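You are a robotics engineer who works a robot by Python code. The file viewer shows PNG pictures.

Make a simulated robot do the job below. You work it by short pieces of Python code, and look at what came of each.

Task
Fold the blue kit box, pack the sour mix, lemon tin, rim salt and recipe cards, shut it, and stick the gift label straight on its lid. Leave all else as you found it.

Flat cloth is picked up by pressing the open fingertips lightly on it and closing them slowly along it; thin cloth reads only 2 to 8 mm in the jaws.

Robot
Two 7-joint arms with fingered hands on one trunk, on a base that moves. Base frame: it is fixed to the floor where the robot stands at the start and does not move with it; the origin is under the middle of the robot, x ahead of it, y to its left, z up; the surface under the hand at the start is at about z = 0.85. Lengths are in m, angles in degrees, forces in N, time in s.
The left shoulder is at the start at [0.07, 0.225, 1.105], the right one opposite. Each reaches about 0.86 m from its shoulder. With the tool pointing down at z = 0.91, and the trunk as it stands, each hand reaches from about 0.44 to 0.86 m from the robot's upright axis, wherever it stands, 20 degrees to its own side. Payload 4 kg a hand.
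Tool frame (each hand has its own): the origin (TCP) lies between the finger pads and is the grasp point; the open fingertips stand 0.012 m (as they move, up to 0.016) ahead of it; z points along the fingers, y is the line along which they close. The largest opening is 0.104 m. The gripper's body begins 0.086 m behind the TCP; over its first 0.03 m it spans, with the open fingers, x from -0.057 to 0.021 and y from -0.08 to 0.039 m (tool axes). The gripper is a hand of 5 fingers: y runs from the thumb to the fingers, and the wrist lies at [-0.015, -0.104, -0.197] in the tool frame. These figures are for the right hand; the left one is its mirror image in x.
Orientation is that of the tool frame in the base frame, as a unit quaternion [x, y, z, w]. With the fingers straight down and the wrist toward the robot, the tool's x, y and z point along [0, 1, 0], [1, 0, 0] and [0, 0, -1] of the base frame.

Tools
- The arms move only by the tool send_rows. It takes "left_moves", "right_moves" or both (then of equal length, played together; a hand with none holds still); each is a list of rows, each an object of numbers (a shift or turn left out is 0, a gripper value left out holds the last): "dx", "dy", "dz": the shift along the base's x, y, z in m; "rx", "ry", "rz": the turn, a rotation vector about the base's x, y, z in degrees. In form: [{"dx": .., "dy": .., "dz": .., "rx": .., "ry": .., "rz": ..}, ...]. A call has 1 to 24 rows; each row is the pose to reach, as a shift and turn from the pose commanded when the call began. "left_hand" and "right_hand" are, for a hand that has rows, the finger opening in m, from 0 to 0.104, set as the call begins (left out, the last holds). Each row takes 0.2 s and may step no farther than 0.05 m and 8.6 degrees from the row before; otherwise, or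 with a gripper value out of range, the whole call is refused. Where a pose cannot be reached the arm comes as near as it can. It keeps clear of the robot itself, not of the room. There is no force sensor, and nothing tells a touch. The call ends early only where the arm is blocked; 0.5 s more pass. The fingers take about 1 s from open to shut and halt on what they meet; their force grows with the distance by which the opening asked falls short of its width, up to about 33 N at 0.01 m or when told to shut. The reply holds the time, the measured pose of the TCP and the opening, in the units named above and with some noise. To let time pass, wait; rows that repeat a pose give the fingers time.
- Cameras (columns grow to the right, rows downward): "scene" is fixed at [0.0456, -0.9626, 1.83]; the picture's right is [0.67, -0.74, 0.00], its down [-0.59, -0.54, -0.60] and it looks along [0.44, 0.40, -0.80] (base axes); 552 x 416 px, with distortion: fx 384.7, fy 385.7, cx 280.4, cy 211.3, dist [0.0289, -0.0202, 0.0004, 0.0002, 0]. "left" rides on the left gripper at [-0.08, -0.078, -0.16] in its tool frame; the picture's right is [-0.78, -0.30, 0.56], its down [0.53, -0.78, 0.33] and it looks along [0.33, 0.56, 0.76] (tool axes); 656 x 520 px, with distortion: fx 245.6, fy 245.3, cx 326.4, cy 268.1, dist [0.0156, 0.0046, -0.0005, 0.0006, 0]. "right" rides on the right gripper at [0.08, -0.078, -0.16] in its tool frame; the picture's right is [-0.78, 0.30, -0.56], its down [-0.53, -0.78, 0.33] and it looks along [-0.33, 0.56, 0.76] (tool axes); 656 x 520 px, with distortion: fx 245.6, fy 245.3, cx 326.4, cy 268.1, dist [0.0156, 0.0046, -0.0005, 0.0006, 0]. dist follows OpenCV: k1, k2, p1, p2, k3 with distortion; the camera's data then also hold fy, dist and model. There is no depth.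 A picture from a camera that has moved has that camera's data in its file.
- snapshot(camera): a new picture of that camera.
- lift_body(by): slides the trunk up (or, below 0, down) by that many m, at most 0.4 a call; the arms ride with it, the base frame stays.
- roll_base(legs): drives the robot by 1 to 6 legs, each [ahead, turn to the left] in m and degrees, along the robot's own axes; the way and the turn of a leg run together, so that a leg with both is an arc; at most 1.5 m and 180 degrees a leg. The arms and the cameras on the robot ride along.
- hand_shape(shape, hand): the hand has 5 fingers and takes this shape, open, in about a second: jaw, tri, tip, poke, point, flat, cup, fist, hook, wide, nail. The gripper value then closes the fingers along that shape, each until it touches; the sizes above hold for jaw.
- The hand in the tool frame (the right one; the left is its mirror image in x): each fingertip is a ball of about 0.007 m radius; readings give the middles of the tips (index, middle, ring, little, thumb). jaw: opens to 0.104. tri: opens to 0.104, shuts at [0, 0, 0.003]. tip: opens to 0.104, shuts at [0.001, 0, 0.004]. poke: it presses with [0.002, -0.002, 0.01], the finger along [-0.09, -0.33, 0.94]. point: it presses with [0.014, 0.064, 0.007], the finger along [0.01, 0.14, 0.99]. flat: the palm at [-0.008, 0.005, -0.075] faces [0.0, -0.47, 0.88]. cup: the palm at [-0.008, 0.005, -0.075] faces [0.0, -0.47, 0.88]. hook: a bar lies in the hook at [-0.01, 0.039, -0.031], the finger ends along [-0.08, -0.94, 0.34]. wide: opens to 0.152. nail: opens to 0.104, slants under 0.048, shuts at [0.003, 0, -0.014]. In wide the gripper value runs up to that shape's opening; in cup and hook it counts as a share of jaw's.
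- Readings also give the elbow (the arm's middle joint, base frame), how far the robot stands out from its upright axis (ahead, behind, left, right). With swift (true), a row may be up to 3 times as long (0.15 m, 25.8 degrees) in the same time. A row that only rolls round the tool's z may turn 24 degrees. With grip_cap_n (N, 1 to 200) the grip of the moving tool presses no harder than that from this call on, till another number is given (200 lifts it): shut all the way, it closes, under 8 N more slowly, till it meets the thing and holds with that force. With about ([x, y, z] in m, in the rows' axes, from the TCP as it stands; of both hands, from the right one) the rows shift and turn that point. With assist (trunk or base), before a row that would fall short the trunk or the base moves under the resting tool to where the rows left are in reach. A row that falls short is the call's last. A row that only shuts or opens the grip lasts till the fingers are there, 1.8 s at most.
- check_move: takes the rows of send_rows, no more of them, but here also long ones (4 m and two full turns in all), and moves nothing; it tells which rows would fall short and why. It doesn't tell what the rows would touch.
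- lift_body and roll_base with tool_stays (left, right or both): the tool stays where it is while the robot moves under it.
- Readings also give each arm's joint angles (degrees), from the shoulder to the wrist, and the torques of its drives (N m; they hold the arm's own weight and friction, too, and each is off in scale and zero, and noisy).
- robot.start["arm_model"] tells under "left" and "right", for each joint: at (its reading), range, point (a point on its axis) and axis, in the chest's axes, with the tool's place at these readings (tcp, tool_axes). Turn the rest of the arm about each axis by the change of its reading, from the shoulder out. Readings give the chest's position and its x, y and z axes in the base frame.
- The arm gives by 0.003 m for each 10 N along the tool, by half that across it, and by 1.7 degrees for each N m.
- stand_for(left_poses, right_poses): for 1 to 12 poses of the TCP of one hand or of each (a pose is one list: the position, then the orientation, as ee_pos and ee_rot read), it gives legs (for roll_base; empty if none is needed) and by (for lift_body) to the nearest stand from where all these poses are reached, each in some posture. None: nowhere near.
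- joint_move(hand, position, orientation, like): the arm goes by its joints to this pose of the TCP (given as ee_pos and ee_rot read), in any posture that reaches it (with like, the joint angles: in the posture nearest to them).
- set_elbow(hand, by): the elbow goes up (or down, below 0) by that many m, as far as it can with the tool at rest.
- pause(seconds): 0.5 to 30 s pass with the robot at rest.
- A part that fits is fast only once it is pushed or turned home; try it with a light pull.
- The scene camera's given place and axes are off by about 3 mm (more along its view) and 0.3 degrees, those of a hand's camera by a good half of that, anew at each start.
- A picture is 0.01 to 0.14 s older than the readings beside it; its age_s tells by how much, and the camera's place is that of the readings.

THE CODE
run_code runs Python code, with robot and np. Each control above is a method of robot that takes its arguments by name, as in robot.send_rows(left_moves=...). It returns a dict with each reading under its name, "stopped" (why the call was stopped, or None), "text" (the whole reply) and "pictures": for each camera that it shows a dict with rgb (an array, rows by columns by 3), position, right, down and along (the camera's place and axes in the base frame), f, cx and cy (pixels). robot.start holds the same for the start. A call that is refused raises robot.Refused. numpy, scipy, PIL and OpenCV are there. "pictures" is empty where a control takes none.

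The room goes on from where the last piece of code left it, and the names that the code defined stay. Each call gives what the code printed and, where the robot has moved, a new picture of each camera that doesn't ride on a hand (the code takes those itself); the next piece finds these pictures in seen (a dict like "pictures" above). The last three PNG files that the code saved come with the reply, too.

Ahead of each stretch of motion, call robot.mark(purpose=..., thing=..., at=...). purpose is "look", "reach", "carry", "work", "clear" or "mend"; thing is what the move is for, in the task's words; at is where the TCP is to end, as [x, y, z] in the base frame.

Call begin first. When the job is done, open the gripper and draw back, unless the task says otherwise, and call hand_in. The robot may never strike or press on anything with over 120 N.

Request:
begin()

```text
The code runs in /workdir/runs/start0.
time_s: 0.0
left_ee_pos: [0.5061, -0.0109, 1.1237]
left_ee_rot: [0.707, 0.707, 0.0, 0.0]
left_width: 0.1039
left_shape: jaw
left_fingertips: [[-0.0067, 0.058, 0.0018], [0.0107, 0.059, 0.0038], [0.0285, 0.0602, -0.0004], [0.0439, 0.0572, -0.0192], [0.0002, -0.0586, 0.0017]]
left_joint angles: [98.0, 10.7, -59.3, 97.2, 61.8, -115.2, 72.2]
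left_joint torques: [15.83, 1.48, 4.73, -1.49, -0.51, 0.31, 0.01]
left_elbow: [0.3928, 0.2706, 1.163]
right_ee_pos: [0.4265, -0.4512, 1.1069]
right_ee_rot: [0.707, 0.707, 0.0, 0.0]
right_width: 0.1036
right_shape: jaw
right_fingertips: [[0.0056, 0.0577, 0.0037], [-0.0106, 0.0593, 0.004], [-0.0281, 0.0589, -0.0001], [-0.0428, 0.0566, -0.0193], [0.0004, -0.0593, 0.0011]]
right_joint angles: [29.8, 106.8, -4.3, 109.6, 102.3, -73.6, 18.2]
right_joint torques: [4.81, 11.11, 6.9, -2.14, -0.19, 0.72, -0.07]
right_elbow: [0.0403, -0.5437, 1.1949]
trunk travel left (down, up): [-0.6, 0.34]
robot x, y, heading: [0.0001, 0.0003, 0.3]
stands out: [0.582, 0.27, 0.337, 0.613]
chest position: [0.0003, -0.0003, 1.104]
chest axes: [[1.0, 0.0, -0.0002], [0.0, 1.0, 0.0002], [0.0002, -0.0002, 1.0]]
at 0 s; pictures: scene
```

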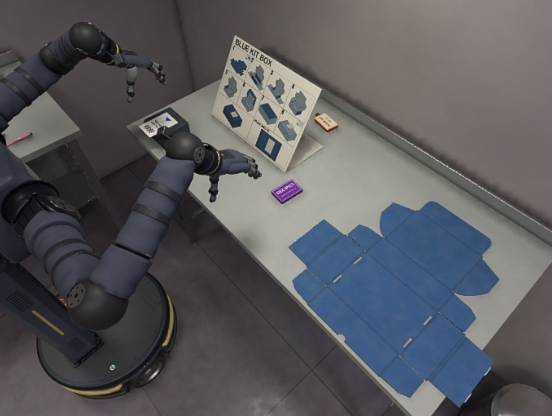

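```python
from PIL import Image
import cv2, json
print(robot.start.keys())
print(robot.start['arm_model'])
def save(p,name,scale=1):
    im=Image.fromarray(np.asarray(p['rgb']).astype(np.uint8))
    if scale!=1: im=im.resize((int(im.width*scale),int(im.height*scale)),Image.LANCZOS)
    im.save(name)
P={}
for c in ['scene','left','right']:
    r=robot.snapshot(camera=c)
    P[c]=r['pictures'][c]
    print({k:v for k,v in P[c].items() if k!='rgb'})
save(P['scene'],'s.png',3);save(P['left'],'l.png',2);save(P['right'],'r.png',2)
print(r.keys())
```

```text
dict_keys(['stopped', 'text', 'time_s', 'left_ee_pos', 'left_ee_rot', 'left_width', 'left_shape', 'left_fingertips', 'left_joint angles', 'left_joint torques', 'left_elbow', 'right_ee_pos', 'right_ee_rot', 'right_width', 'right_shape', 'right_fingertips', 'right_joint angles', 'right_joint torques', 'right_elbow', 'trunk travel left (down, up)', 'robot x, y, heading', 'stands out', 'chest position', 'chest axes', 'pictures', 'arm_model'])
{'left': {'at': [97.95, 10.72, -59.33, 97.22, 61.85, -115.17, 72.21], 'range': [[-66.0, 170.0], [-23.0, 147.0], [-147.0, 147.0], [2.0, 144.0], [-164.0, 164.0], [-115.0, 115.0], [-172.0, 172.0]], 'point': [[0.0698, 0.1552, 0.0], [0.0698, 0.2252, 0.0], [0.1662, 0.2436, 0.0135], [0.3927, 0.2697, 0.0555], [0.4087, 0.1858, 0.1097], [0.4014, 0.0042, 0.2164], [0.4345, 0.0042, 0.1725]], 'axis': [[0.0, -1.0, 0.0002], [-0.1385, 0.0002, 0.9904], [-0.9731, -0.1861, -0.1361], [0.2132, -0.5013, -0.8386], [0.0351, 0.8617, -0.5062], [-0.7603, -0.3057, -0.5731], [-0.6019, 0.0001, 0.7985]], 'slides': [False, False, False, False, False, False, False], 'tcp': [0.5058, -0.0109, 0.0192], 'tool_axes': [[-0.0001, 1.0, -0.0002], [1.0, 0.0001, 0.0001], [0.0001, -0.0002, -1.0]]}, 'right': {'at': [29.76, 106.84, -4.32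, 109.56, 102.33, -73.62, 18.23], 'range': [[-66.0, 170.0], [-23.0, 147.0], [-147.0, 147.0], [2.0, 144.0], [-164.0, 164.0], [-115.0, 115.0], [-172.0, 172.0]], 'point': [[0.0698, -0.1548, 0.0001], [0.0698, -0.2248, 0.0001], [0.0556, -0.3195, 0.025], [0.0404, -0.5411, 0.0918], [0.1327, -0.5295, 0.1315], [0.3219, -0.4663, 0.1997], [0.355, -0.4663, 0.1558]], 'axis': [[0.0, -1.0, 0.0002], [-0.868, -0.0001, -0.4966], [-0.1438, -0.9571, 0.2516], [-0.4086, 0.289, 0.8658], [0.8974, 0.3, 0.3235], [0.2496, -0.9499, 0.1882], [0.6021, 0.0, -0.7984]], 'slides': [False, False, False, False, False, False, False], 'tcp': [0.4264, -0.4513, 0.0025], 'tool_axes': [[0.0001, 1.0, 0.0001], [1.0, -0.0001, 0.0003], [0.0003, 0.0001, -1.0]]}}
{'position': array([ 0.0456, -0.9626,  1.83  ]), 'right': array([ 0.6716, -0.7409,  0.    ]), 'down': array([-0.5943, -0.5387, -0.5972]), 'along': array([ 0.4424,  0.4011, -0.8021]), 'f': 384.7, 'cx': 280.4, 'cy': 211.3, 'fy': 385.7, 'dist': array([ 0.0289, -0.0202,  0.0004,  0.0002,  0.    ]), 'model': 'radial', 'age_s': 0.04}
{'position': array([ 0.4281, -0.0914,  1.2833]), 'right': array([-0.2955, -0.7761, -0.5571]), 'down': array([-0.7768,  0.5346, -0.3327]), 'along': array([ 0.556 ,  0.3344, -0.7609]), 'f': 245.6, 'cx': 326.4, 'cy': 268.1, 'fy': 245.3, 'dist': array([ 0.0156,  0.0046, -0.0005,  0.0006,  0.    ]), 'model': 'radial', 'age_s': 0.033}
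{'position': array([ 0.3472, -0.3728,  1.2672]), 'right': array([ 0.2959, -0.7768,  0.5558]), 'down': array([-0.7771, -0.5341, -0.3329]), 'along': array([ 0.5554, -0.3334, -0.7618]), 'f': 245.6, 'cx': 326.4, 'cy': 268.1, 'fy': 245.3, 'dist': array([ 0.0156,  0.0046, -0.0005,  0.0006,  0.    ]), 'model': 'radial', 'age_s': 0.03}
dict_keys(['stopped', 'text', 'taken', 'pictures'])
at 0 s; pictures: s.png, l.png, r.png
```

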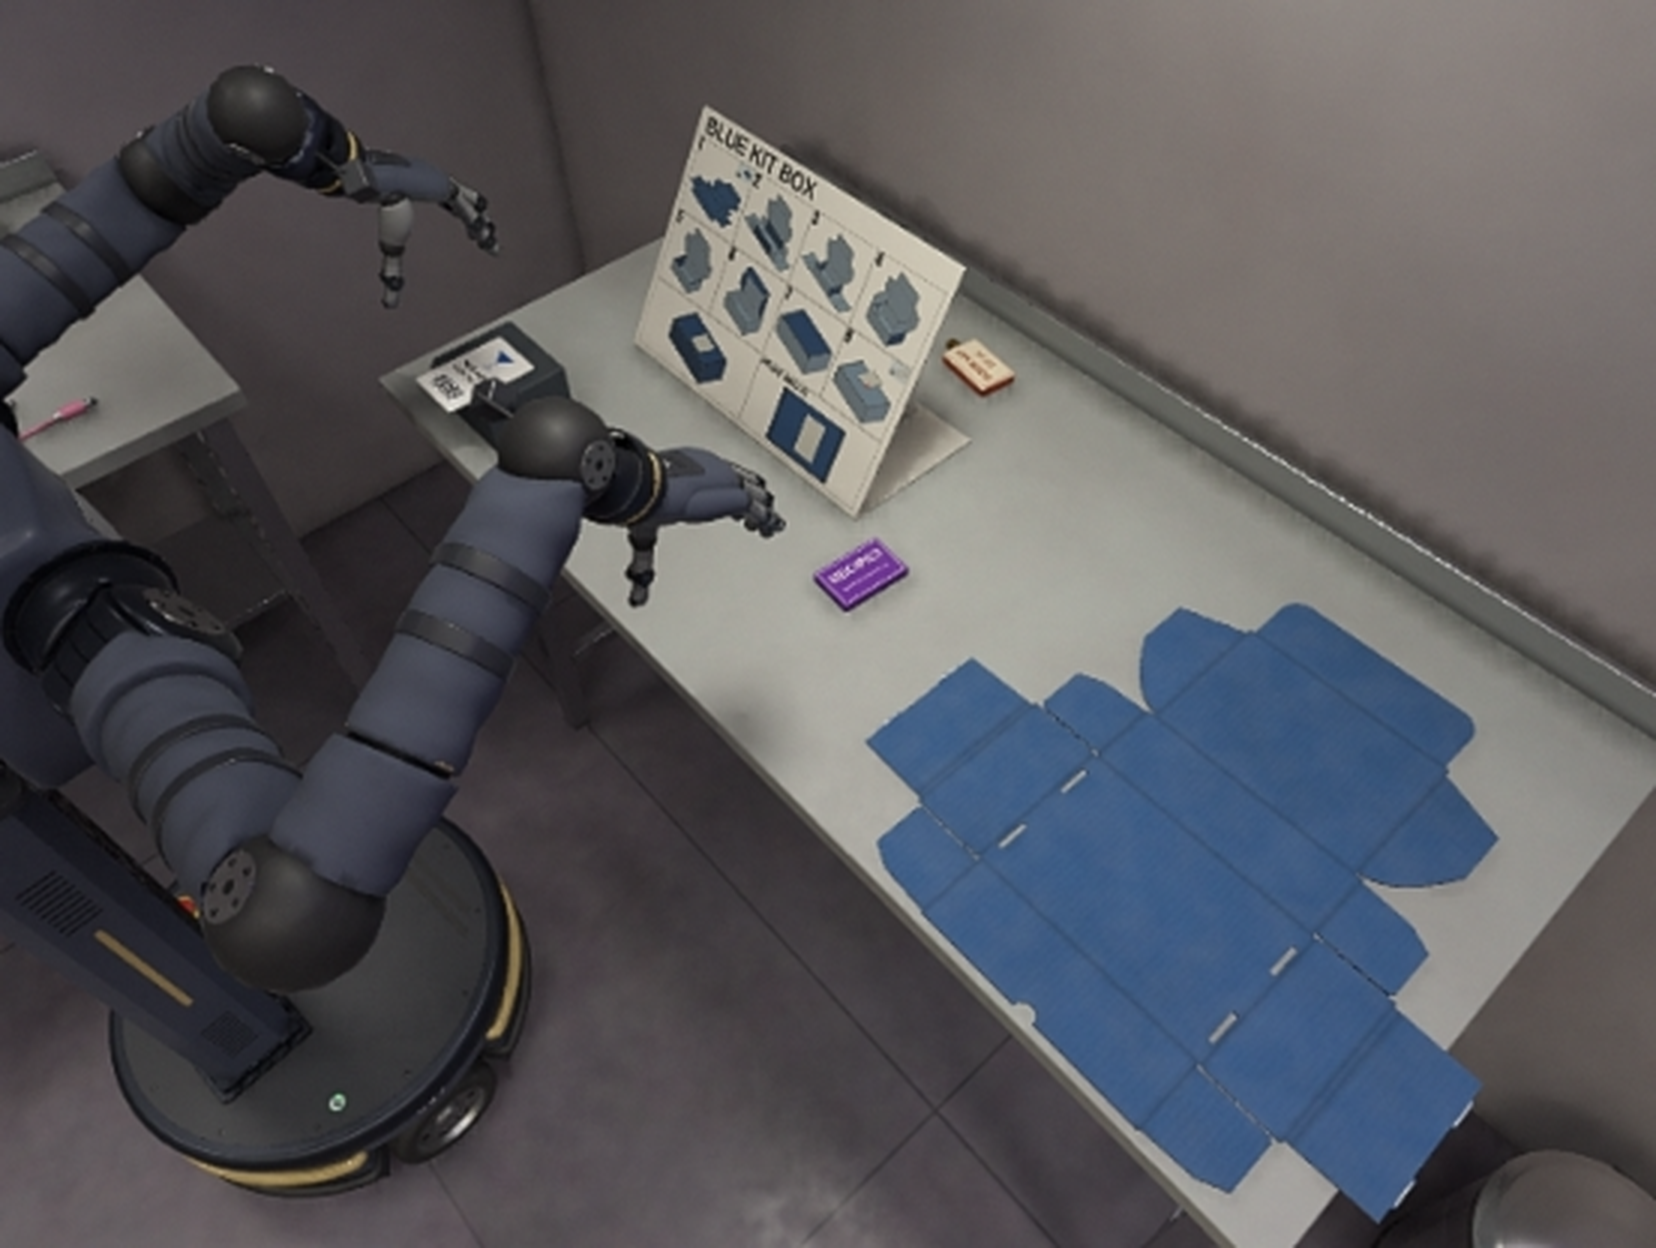

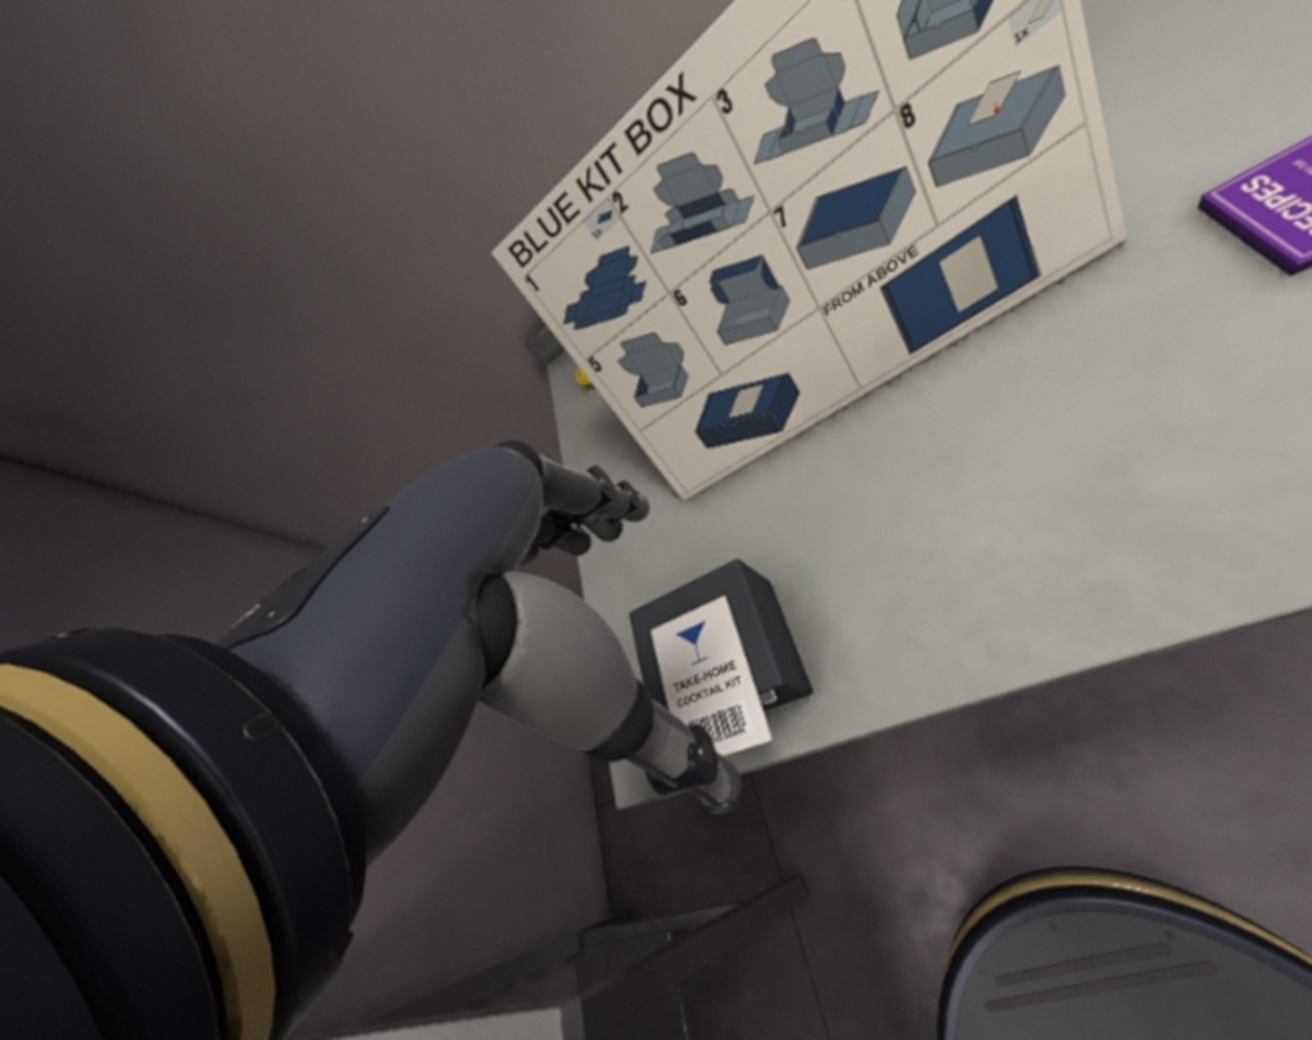

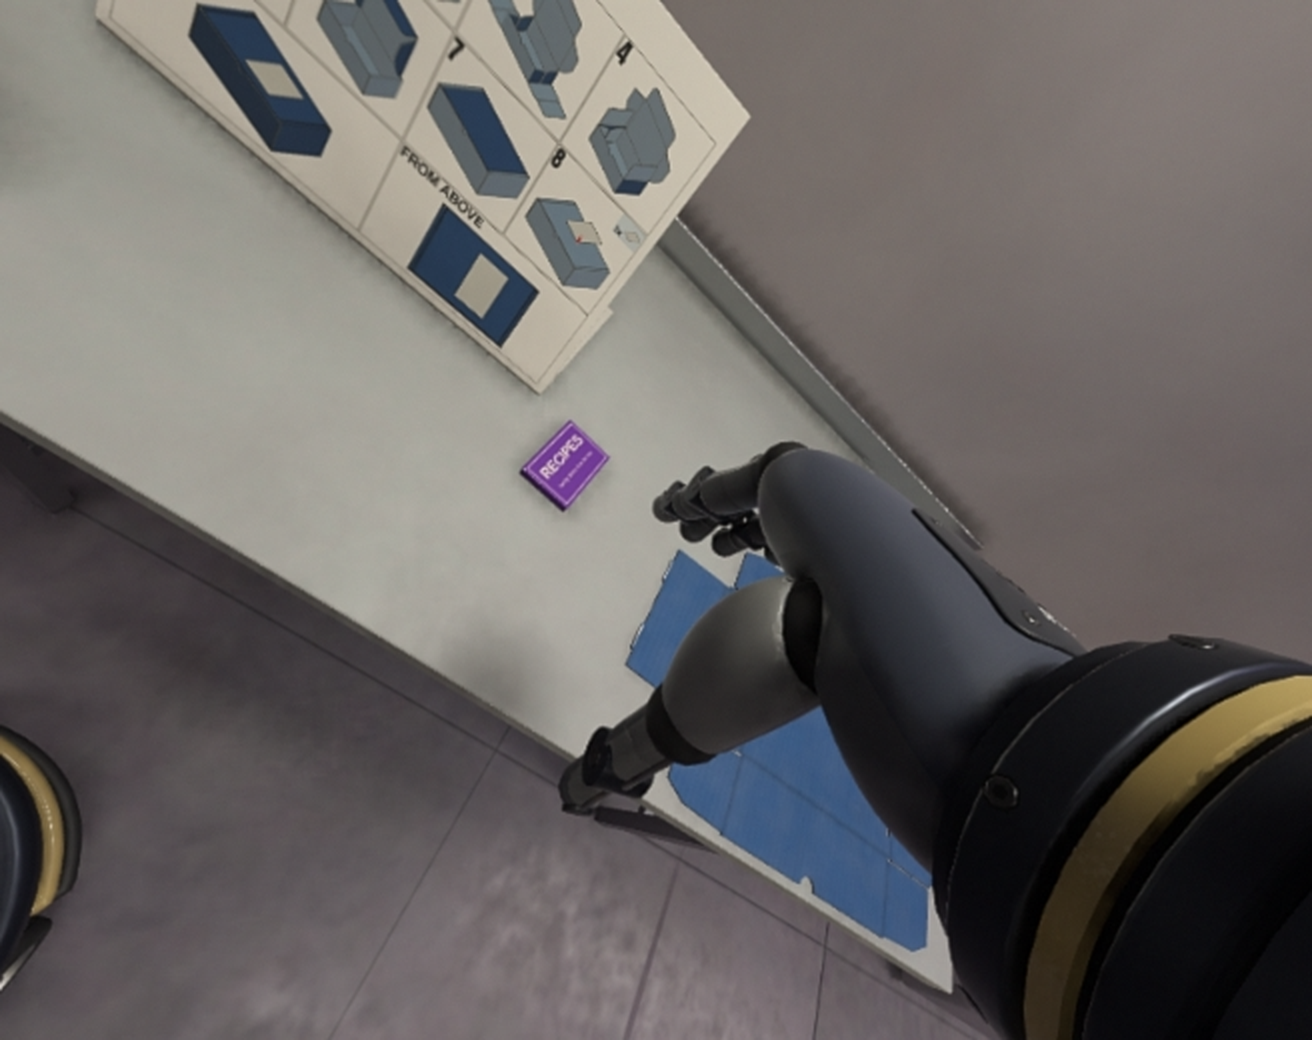

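```python
from scipy.spatial.transform import Rotation as Rot
from PIL import ImageDraw
def K(p): return np.array([[p['f'],0,p['cx']],[0,p.get('fy',p['f']),p['cy']],[0,0,1.]])
def Rc(p):
    M=np.array([p['right'],p['down'],p['along']],float)
    u,s,vt=np.linalg.svd(M); return u@vt
def proj(p,X):
    X=np.asarray(X,float); sh=X.shape[:-1]
    Y=(X.reshape(-1,3)-np.asarray(p['position']))@Rc(p).T
    z=np.maximum(Y[:,2],1e-4); x=Y[:,0]/z; y=Y[:,1]/z
    k1,k2,p1,p2,k3=p['dist']; r2=x*x+y*y; r2c=np.minimum(r2,4)
    d=1+k1*r2c+k2*r2c**2+k3*r2c**3
    xd=x*d+2*p1*x*y+p2*(r2+2*x*x); yd=y*d+p1*(r2+2*y*y)+2*p2*x*y
    uv=np.stack([p['f']*xd+p['cx'],p['fy']*yd+p['cy']],-1)
    uv[(Y[:,2]<1e-3)|(r2>4)]=-1e4
    return uv.reshape(sh+(2,))
def ray(p,uv):
    n=cv2.undistortPoints(np.array(uv,float).reshape(1,1,2),K(p),np.array(p['dist'],float))[0,0]
    d=np.array([n[0],n[1],1])@Rc(p); return d/np.linalg.norm(d)
def onz(p,uv,z=0.85):
    d=ray(p,uv); o=np.asarray(p['position']); return o+d*(z-o[2])/d[2]
def tri(*pairs):
    A=np.zeros((3,3));b=np.zeros(3)
    for p,uv in pairs:
        d=ray(p,uv);M=np.eye(3)-np.outer(d,d);A+=M;b+=M@np.asarray(p['position'])
    X=np.linalg.solve(A,b)
    return X,[float(np.linalg.norm(proj(p,X)-np.array(uv))) for p,uv in pairs]
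def plane_img(p,o,ex,ey,w,h,res):
    u,v=np.meshgrid(np.arange(w),np.arange(h))
    X=np.asarray(o)+u[...,None]*res*np.asarray(ex)+v[...,None]*res*np.asarray(ey)
    uv=proj(p,X).astype(np.float32)
    return cv2.remap(np.asarray(p['rgb']).astype(np.uint8),uv[...,0],uv[...,1],cv2.INTER_CUBIC)
def top(p,x0,x1,y0,y1,z=0.85,res=0.001,name='t.png',grid=0.05):
    # up = +x, left = +y
    w=int((y1-y0)/res);h=int((x1-x0)/res)
    im=Image.fromarray(plane_img(p,[x1,y1,z],[0,-1,0],[-1,0,0],w,h,res)); d=ImageDraw.Draw(im)
    if grid:
        for x in np.arange(np.ceil(x0/grid)*grid,x1,grid):
            v=(x1-x)/res; d.text((2,v-5),'%.2f'%x,fill=(255,255,0))
            for y in np.arange(np.ceil(y0/grid)*grid,y1,grid):
                u=(y1-y)/res; d.line([u-3,v,u+3,v],fill=(255,0,0)); d.line([u,v-3,u,v+3],fill=(255,0,0))
        for y in np.arange(np.ceil(y0/grid)*grid,y1,grid):
            d.text(((y1-y)/res-12,2),'%.2f'%y,fill=(255,255,0))
    im.save(name); return im
def crop(p,u0,v0,u1,v1,s,name):
    im=Image.fromarray(np.asarray(p['rgb']).astype(np.uint8)).crop((u0,v0,u1,v1)); im=im.resize((im.width*s,im.height*s),Image.BICUBIC); im.save(name); return im
def avg(c,n=8):
    ps=[robot.snapshot(camera=c)['pictures'][c] for i in range(n)]
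    p=dict(ps[-1]); p['rgb']=np.mean([q['rgb'] for q in ps],0).round().astype(np.uint8)
    for k in ['position','right','down','along']: p[k]=np.mean([q[k] for q in ps],0)
    return p
P0={c:avg(c) for c in P}
top(P0['scene'],0.3,1.2,-1.4,0.4,res=0.001,name='t.png')
# board
for nm,(a,b,c) in dict(br=((285,172),(562,120),(270,195)),).items():
    print(tri((P0['scene'],a),(P0['left'],b),(P0['right'],c)))
print('bl',tri((P0['scene'],(211.5,115)),(P0['left'],(342,249)),(P0['right'],(48,10))))
print('tl',tri((P0['scene'],(235,35)),(P0['left'],(245.5,126))))
print('tr',tri((P0['scene'],(321.5,89)),(P0['right'],(374.5,58))))
```

```text
(array([ 0.72173756, -0.37144257,  0.85188735]), [0.4827148910519639, 0.498646496347471, 1.1278915806407883])
bl (array([0.7574297 , 0.04448629, 0.85025654]), [1.4500150998416204, 2.319422001968017, 2.5290070887171185])
tl (array([0.90283959, 0.02934116, 1.11435284]), [0.5302318574627318, 1.062172391476356])
tr (array([ 0.86630522, -0.38646956,  1.11352184]), [0.19301352155436366, 0.4637320714995626])
at 0 s; pictures: t.png
```

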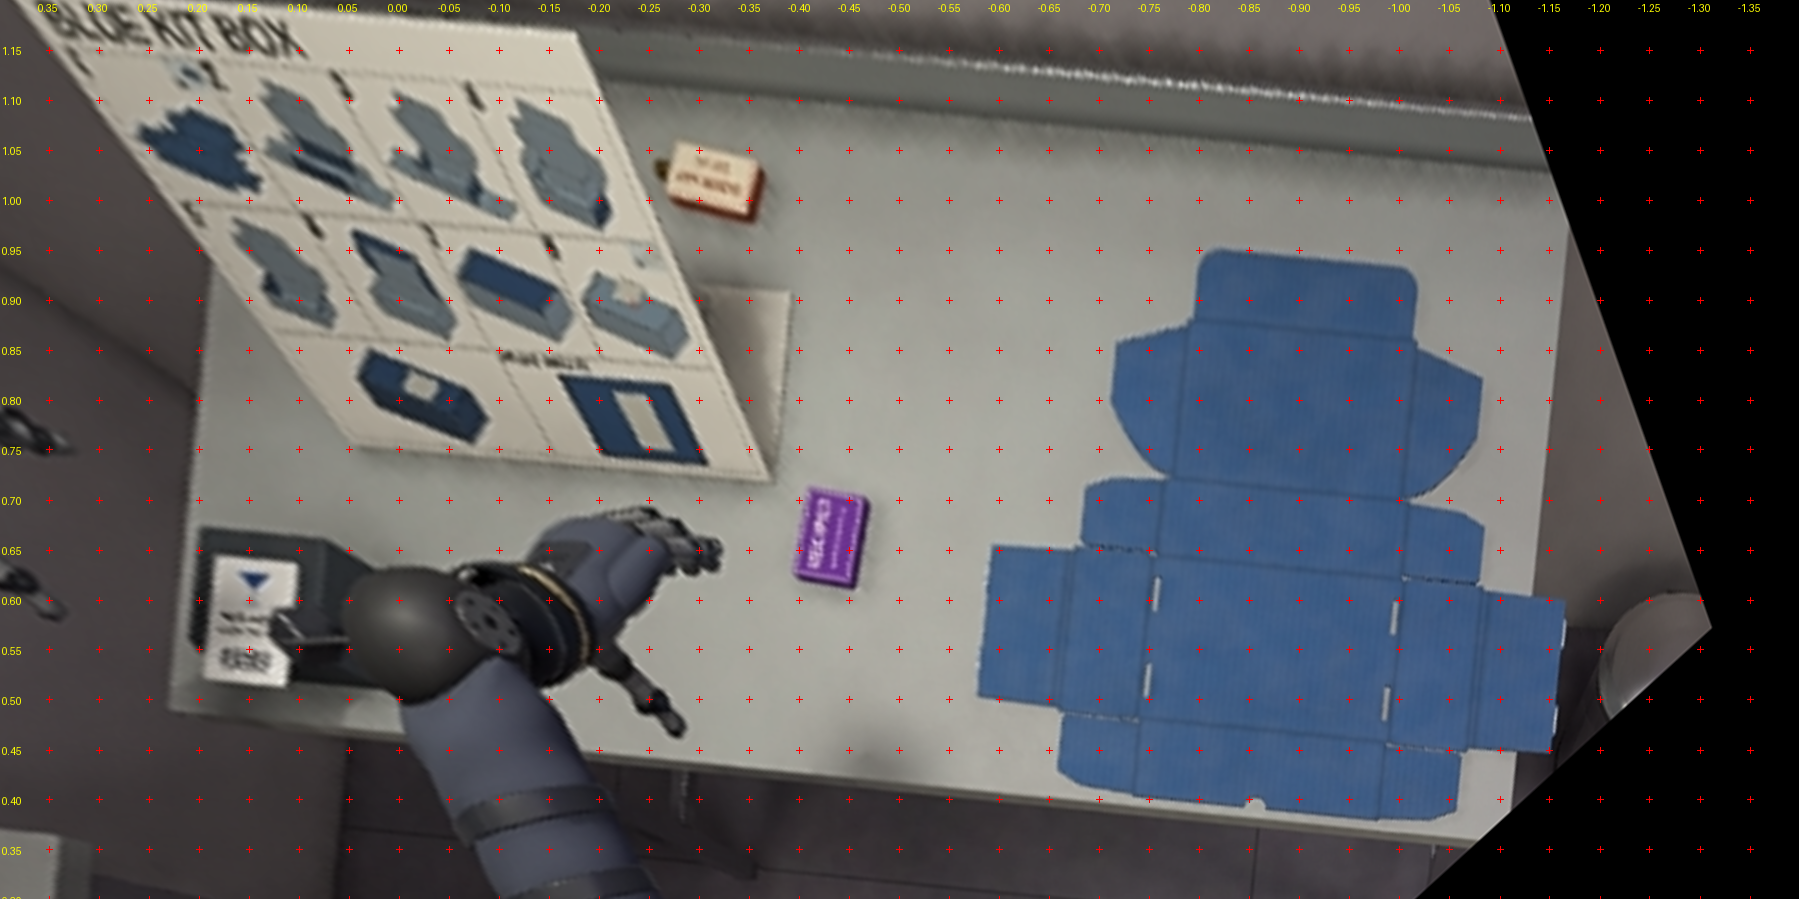

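```python
tl=np.array([0.9028,0.0293,1.1143]);tr=np.array([0.8663,-0.3865,1.1135]);bl=np.array([0.7574,0.0445,0.851])
ex=(tr-tl);W=np.linalg.norm(ex);ex/=W;ey=bl-tl;H=np.linalg.norm(ey);ey/=H
res=0.0003
for c in ['left','right']:
    Image.fromarray(plane_img(P0[c],tl,ex,ey,int(W/res),int(H/res),res)).save('b_%s.png'%c)
crop(P0['scene'],0,0,276,208,5,'c.png')
```

```text
at 0 s; pictures: b_left.png, b_right.png, c.png
```

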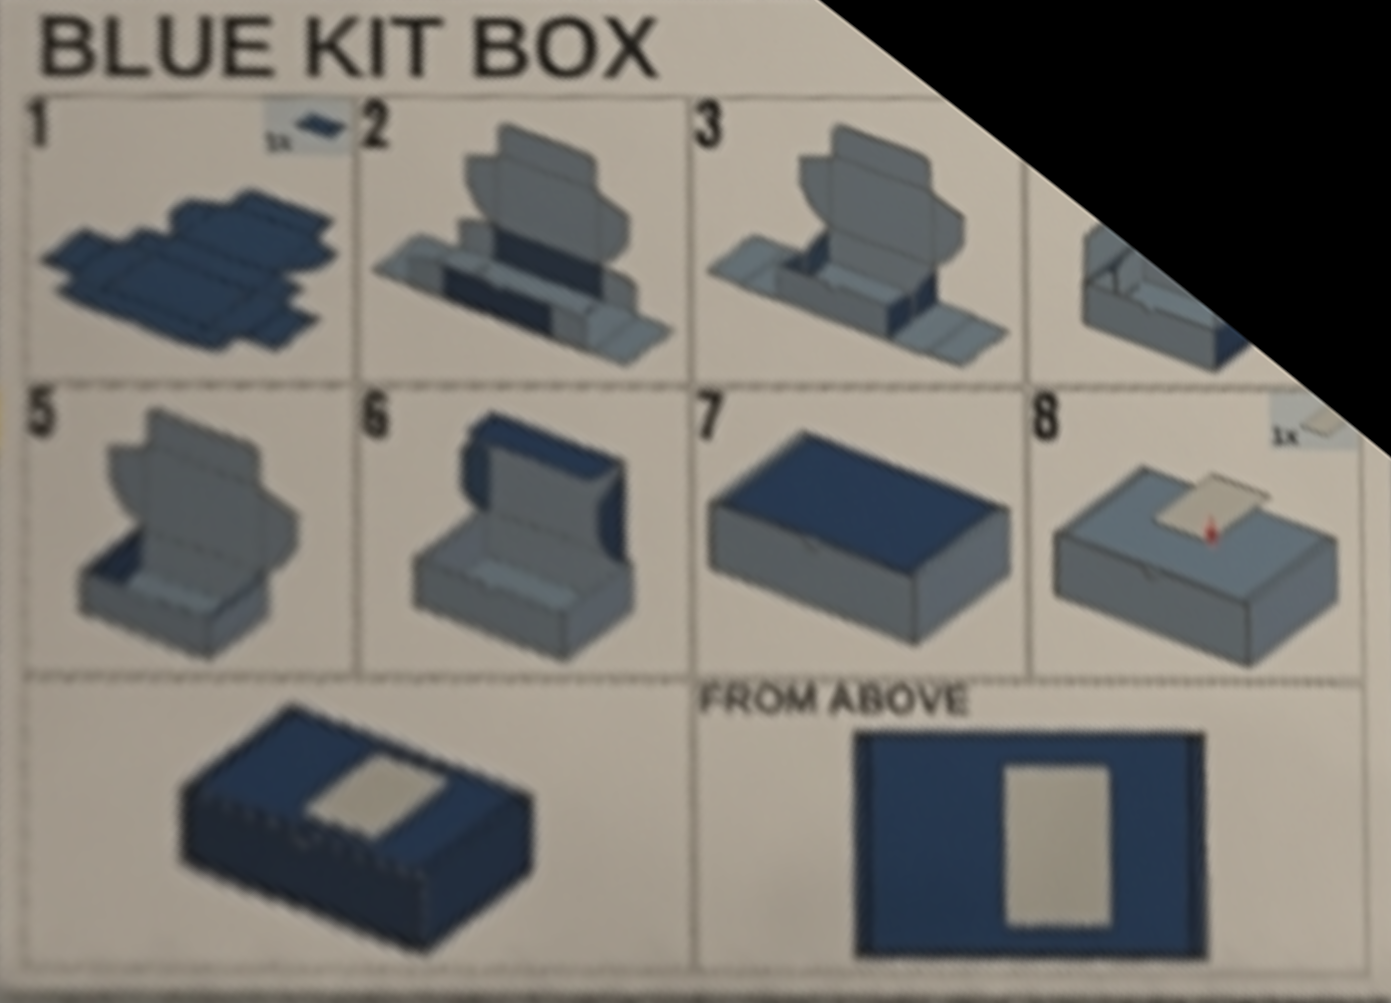

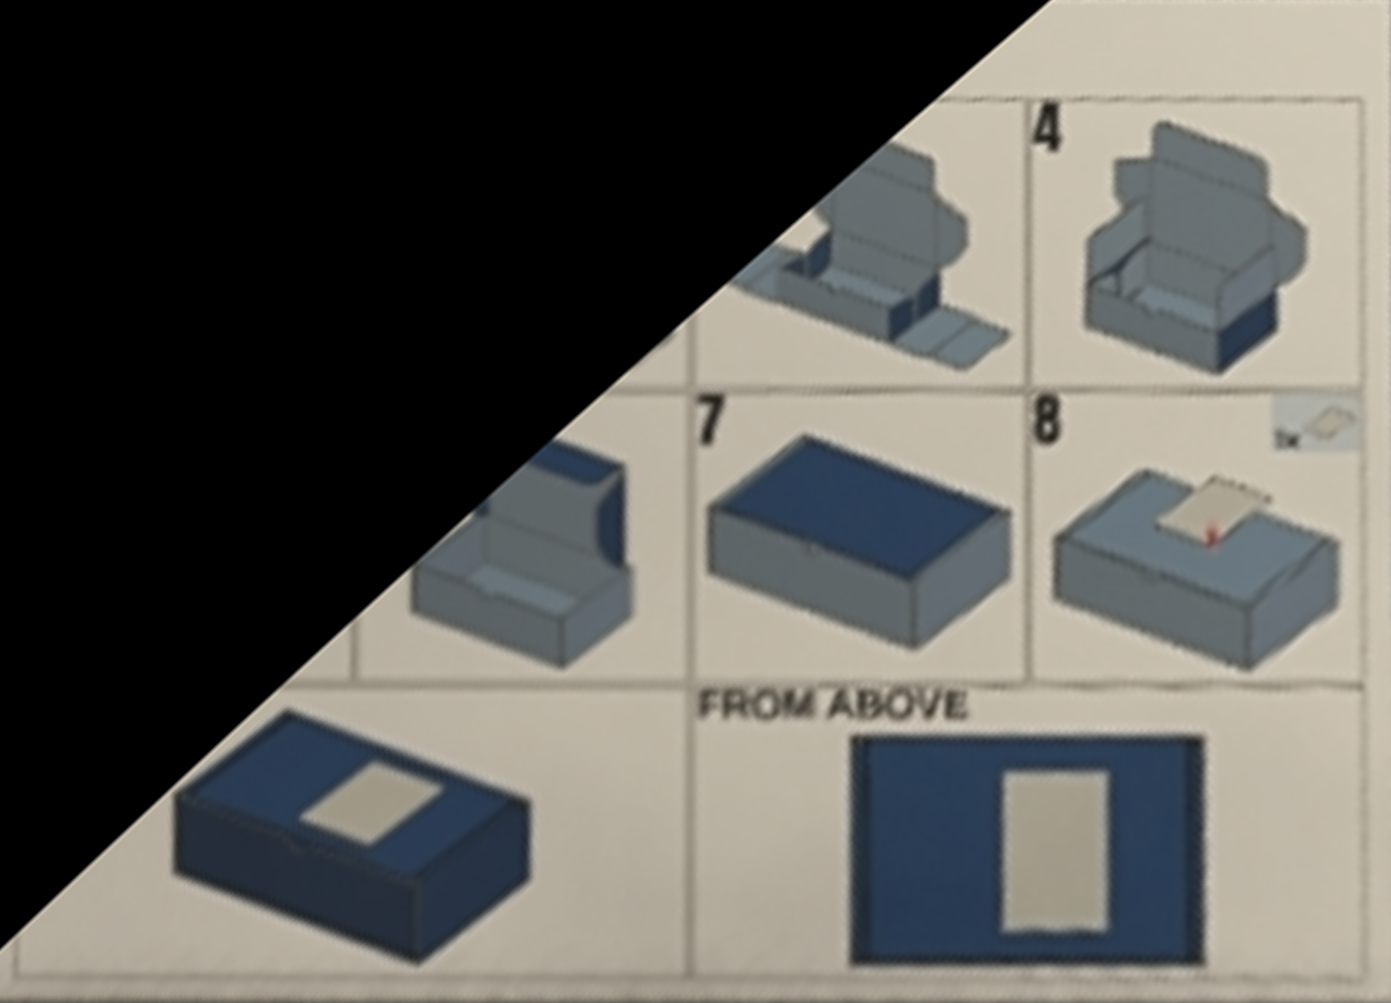

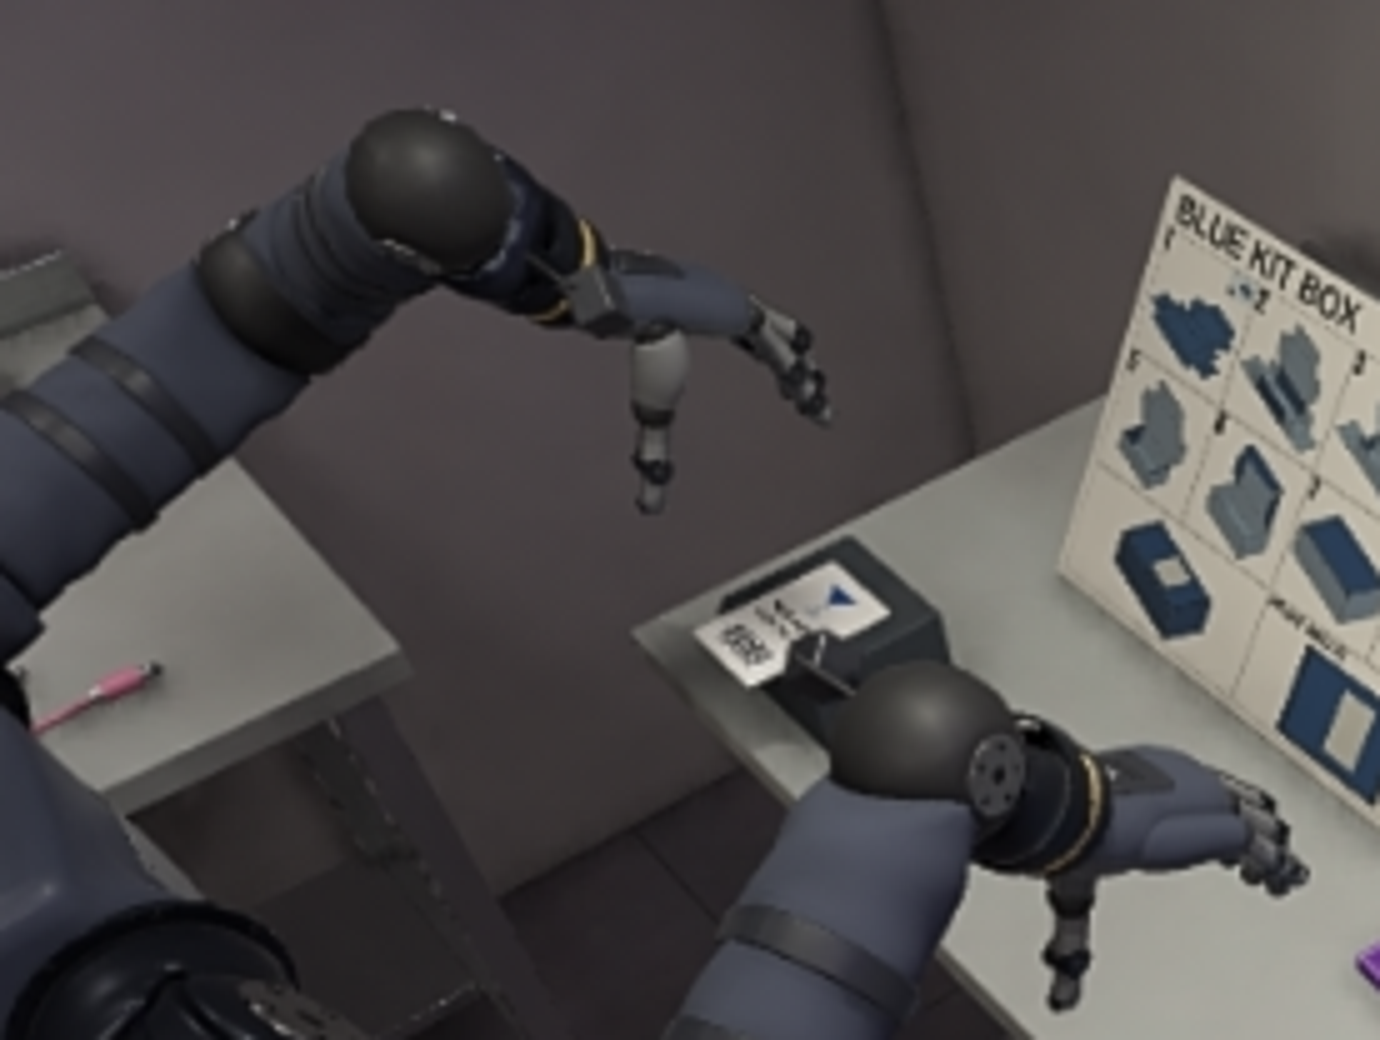

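```python
import time
top(P0['scene'],0.35,1.0,-1.2,-0.55,z=0.852,res=0.0005,name='t.png',grid=0.05)
crop(P0['left'],240,130,360,260,8,'c.png')
crop(P0['right'],280,260,490,510,5,'c2.png')
print(tri((P0['scene'],(127,126.5)),(P0['left'],(309,404))))
for uv in [(82,134),(0,54),(20,50)]: print(onz(P0['scene'],uv))
print(onz(P0['left'],(291,188),0.86),onz(P0['left'],(273,185),0.85))
```

```text
(array([0.5035097 , 0.25505335, 0.82476046]), [0.07854786142742728, 0.15724828933274698])
[0.35644053 0.3114546  0.85      ]
[0.39116929 1.05388386 0.85      ]
[0.46683579 1.01876718 0.85      ]
[1.0579354  0.10973059 0.86      ] [1.1528014  0.17319043 0.85      ]
at 0 s; pictures: t.png, c.png, c2.png
```

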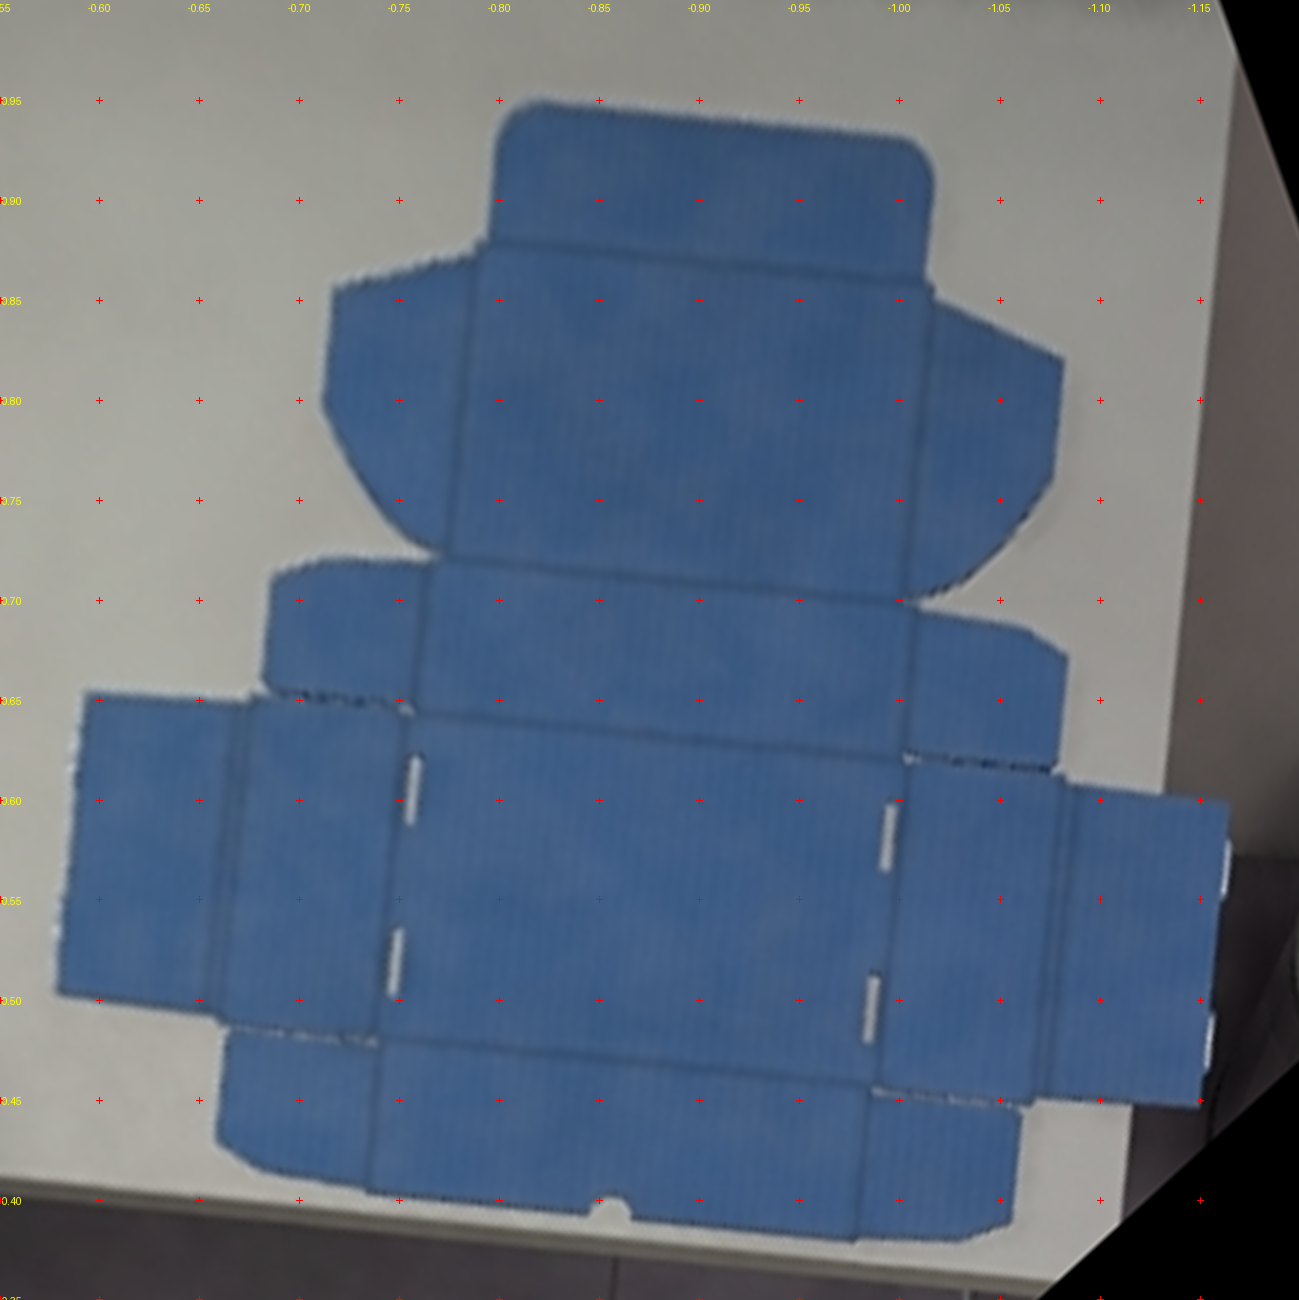

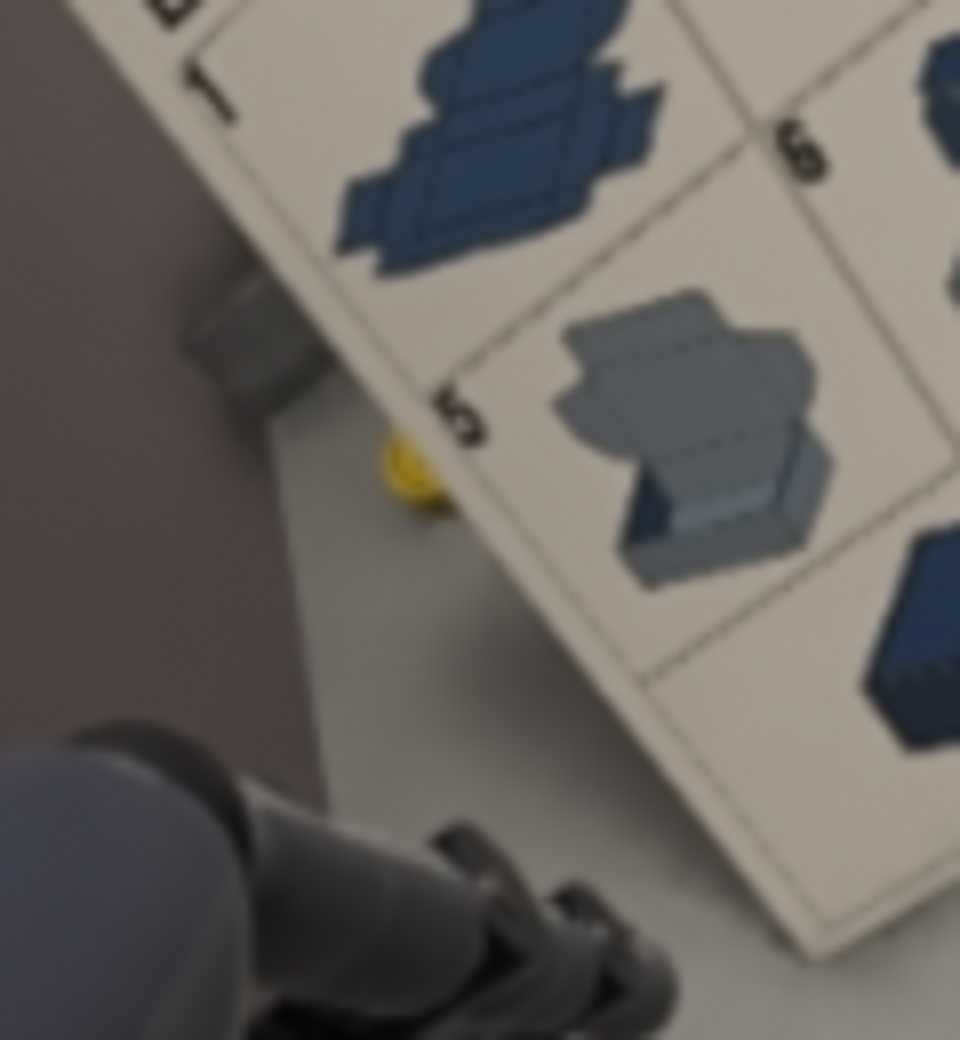

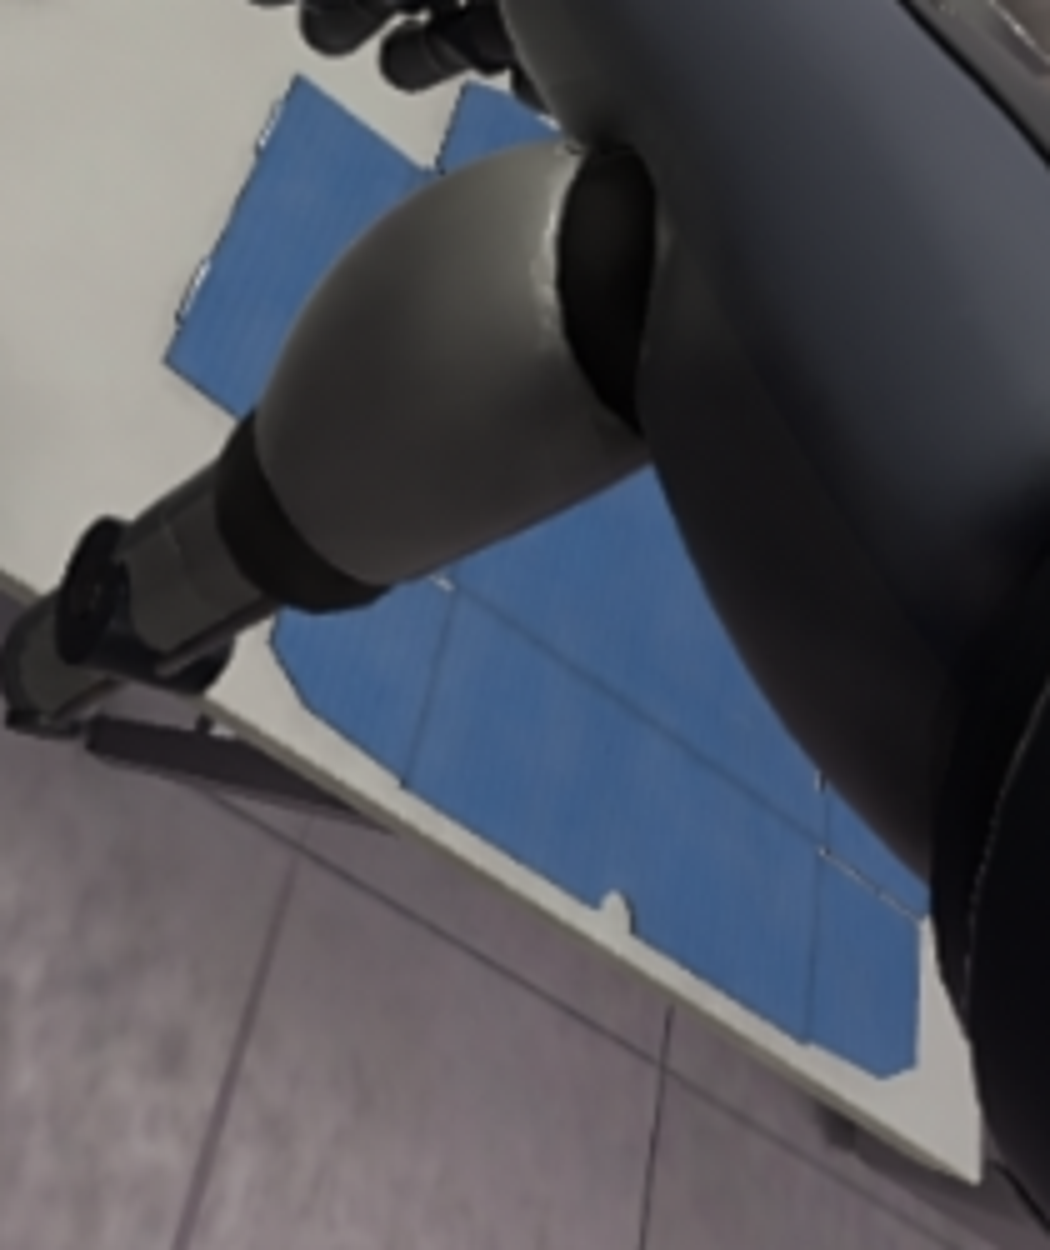

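```python
top(P0['right'],-1.0,1.2,-2.2,0.6,z=0.0,res=0.002,name='t.png',grid=0.2)
top(P0['scene'],-1.0,1.6,-2.2,1.4,z=0.0,res=0.003,name='t2.png',grid=0.2)
top(P0['left'],-1.0,1.2,-1.2,1.6,z=0.0,res=0.002,name='t3.png',grid=0.2)
```

```text
at 0 s; pictures: t.png, t2.png, t3.png
```

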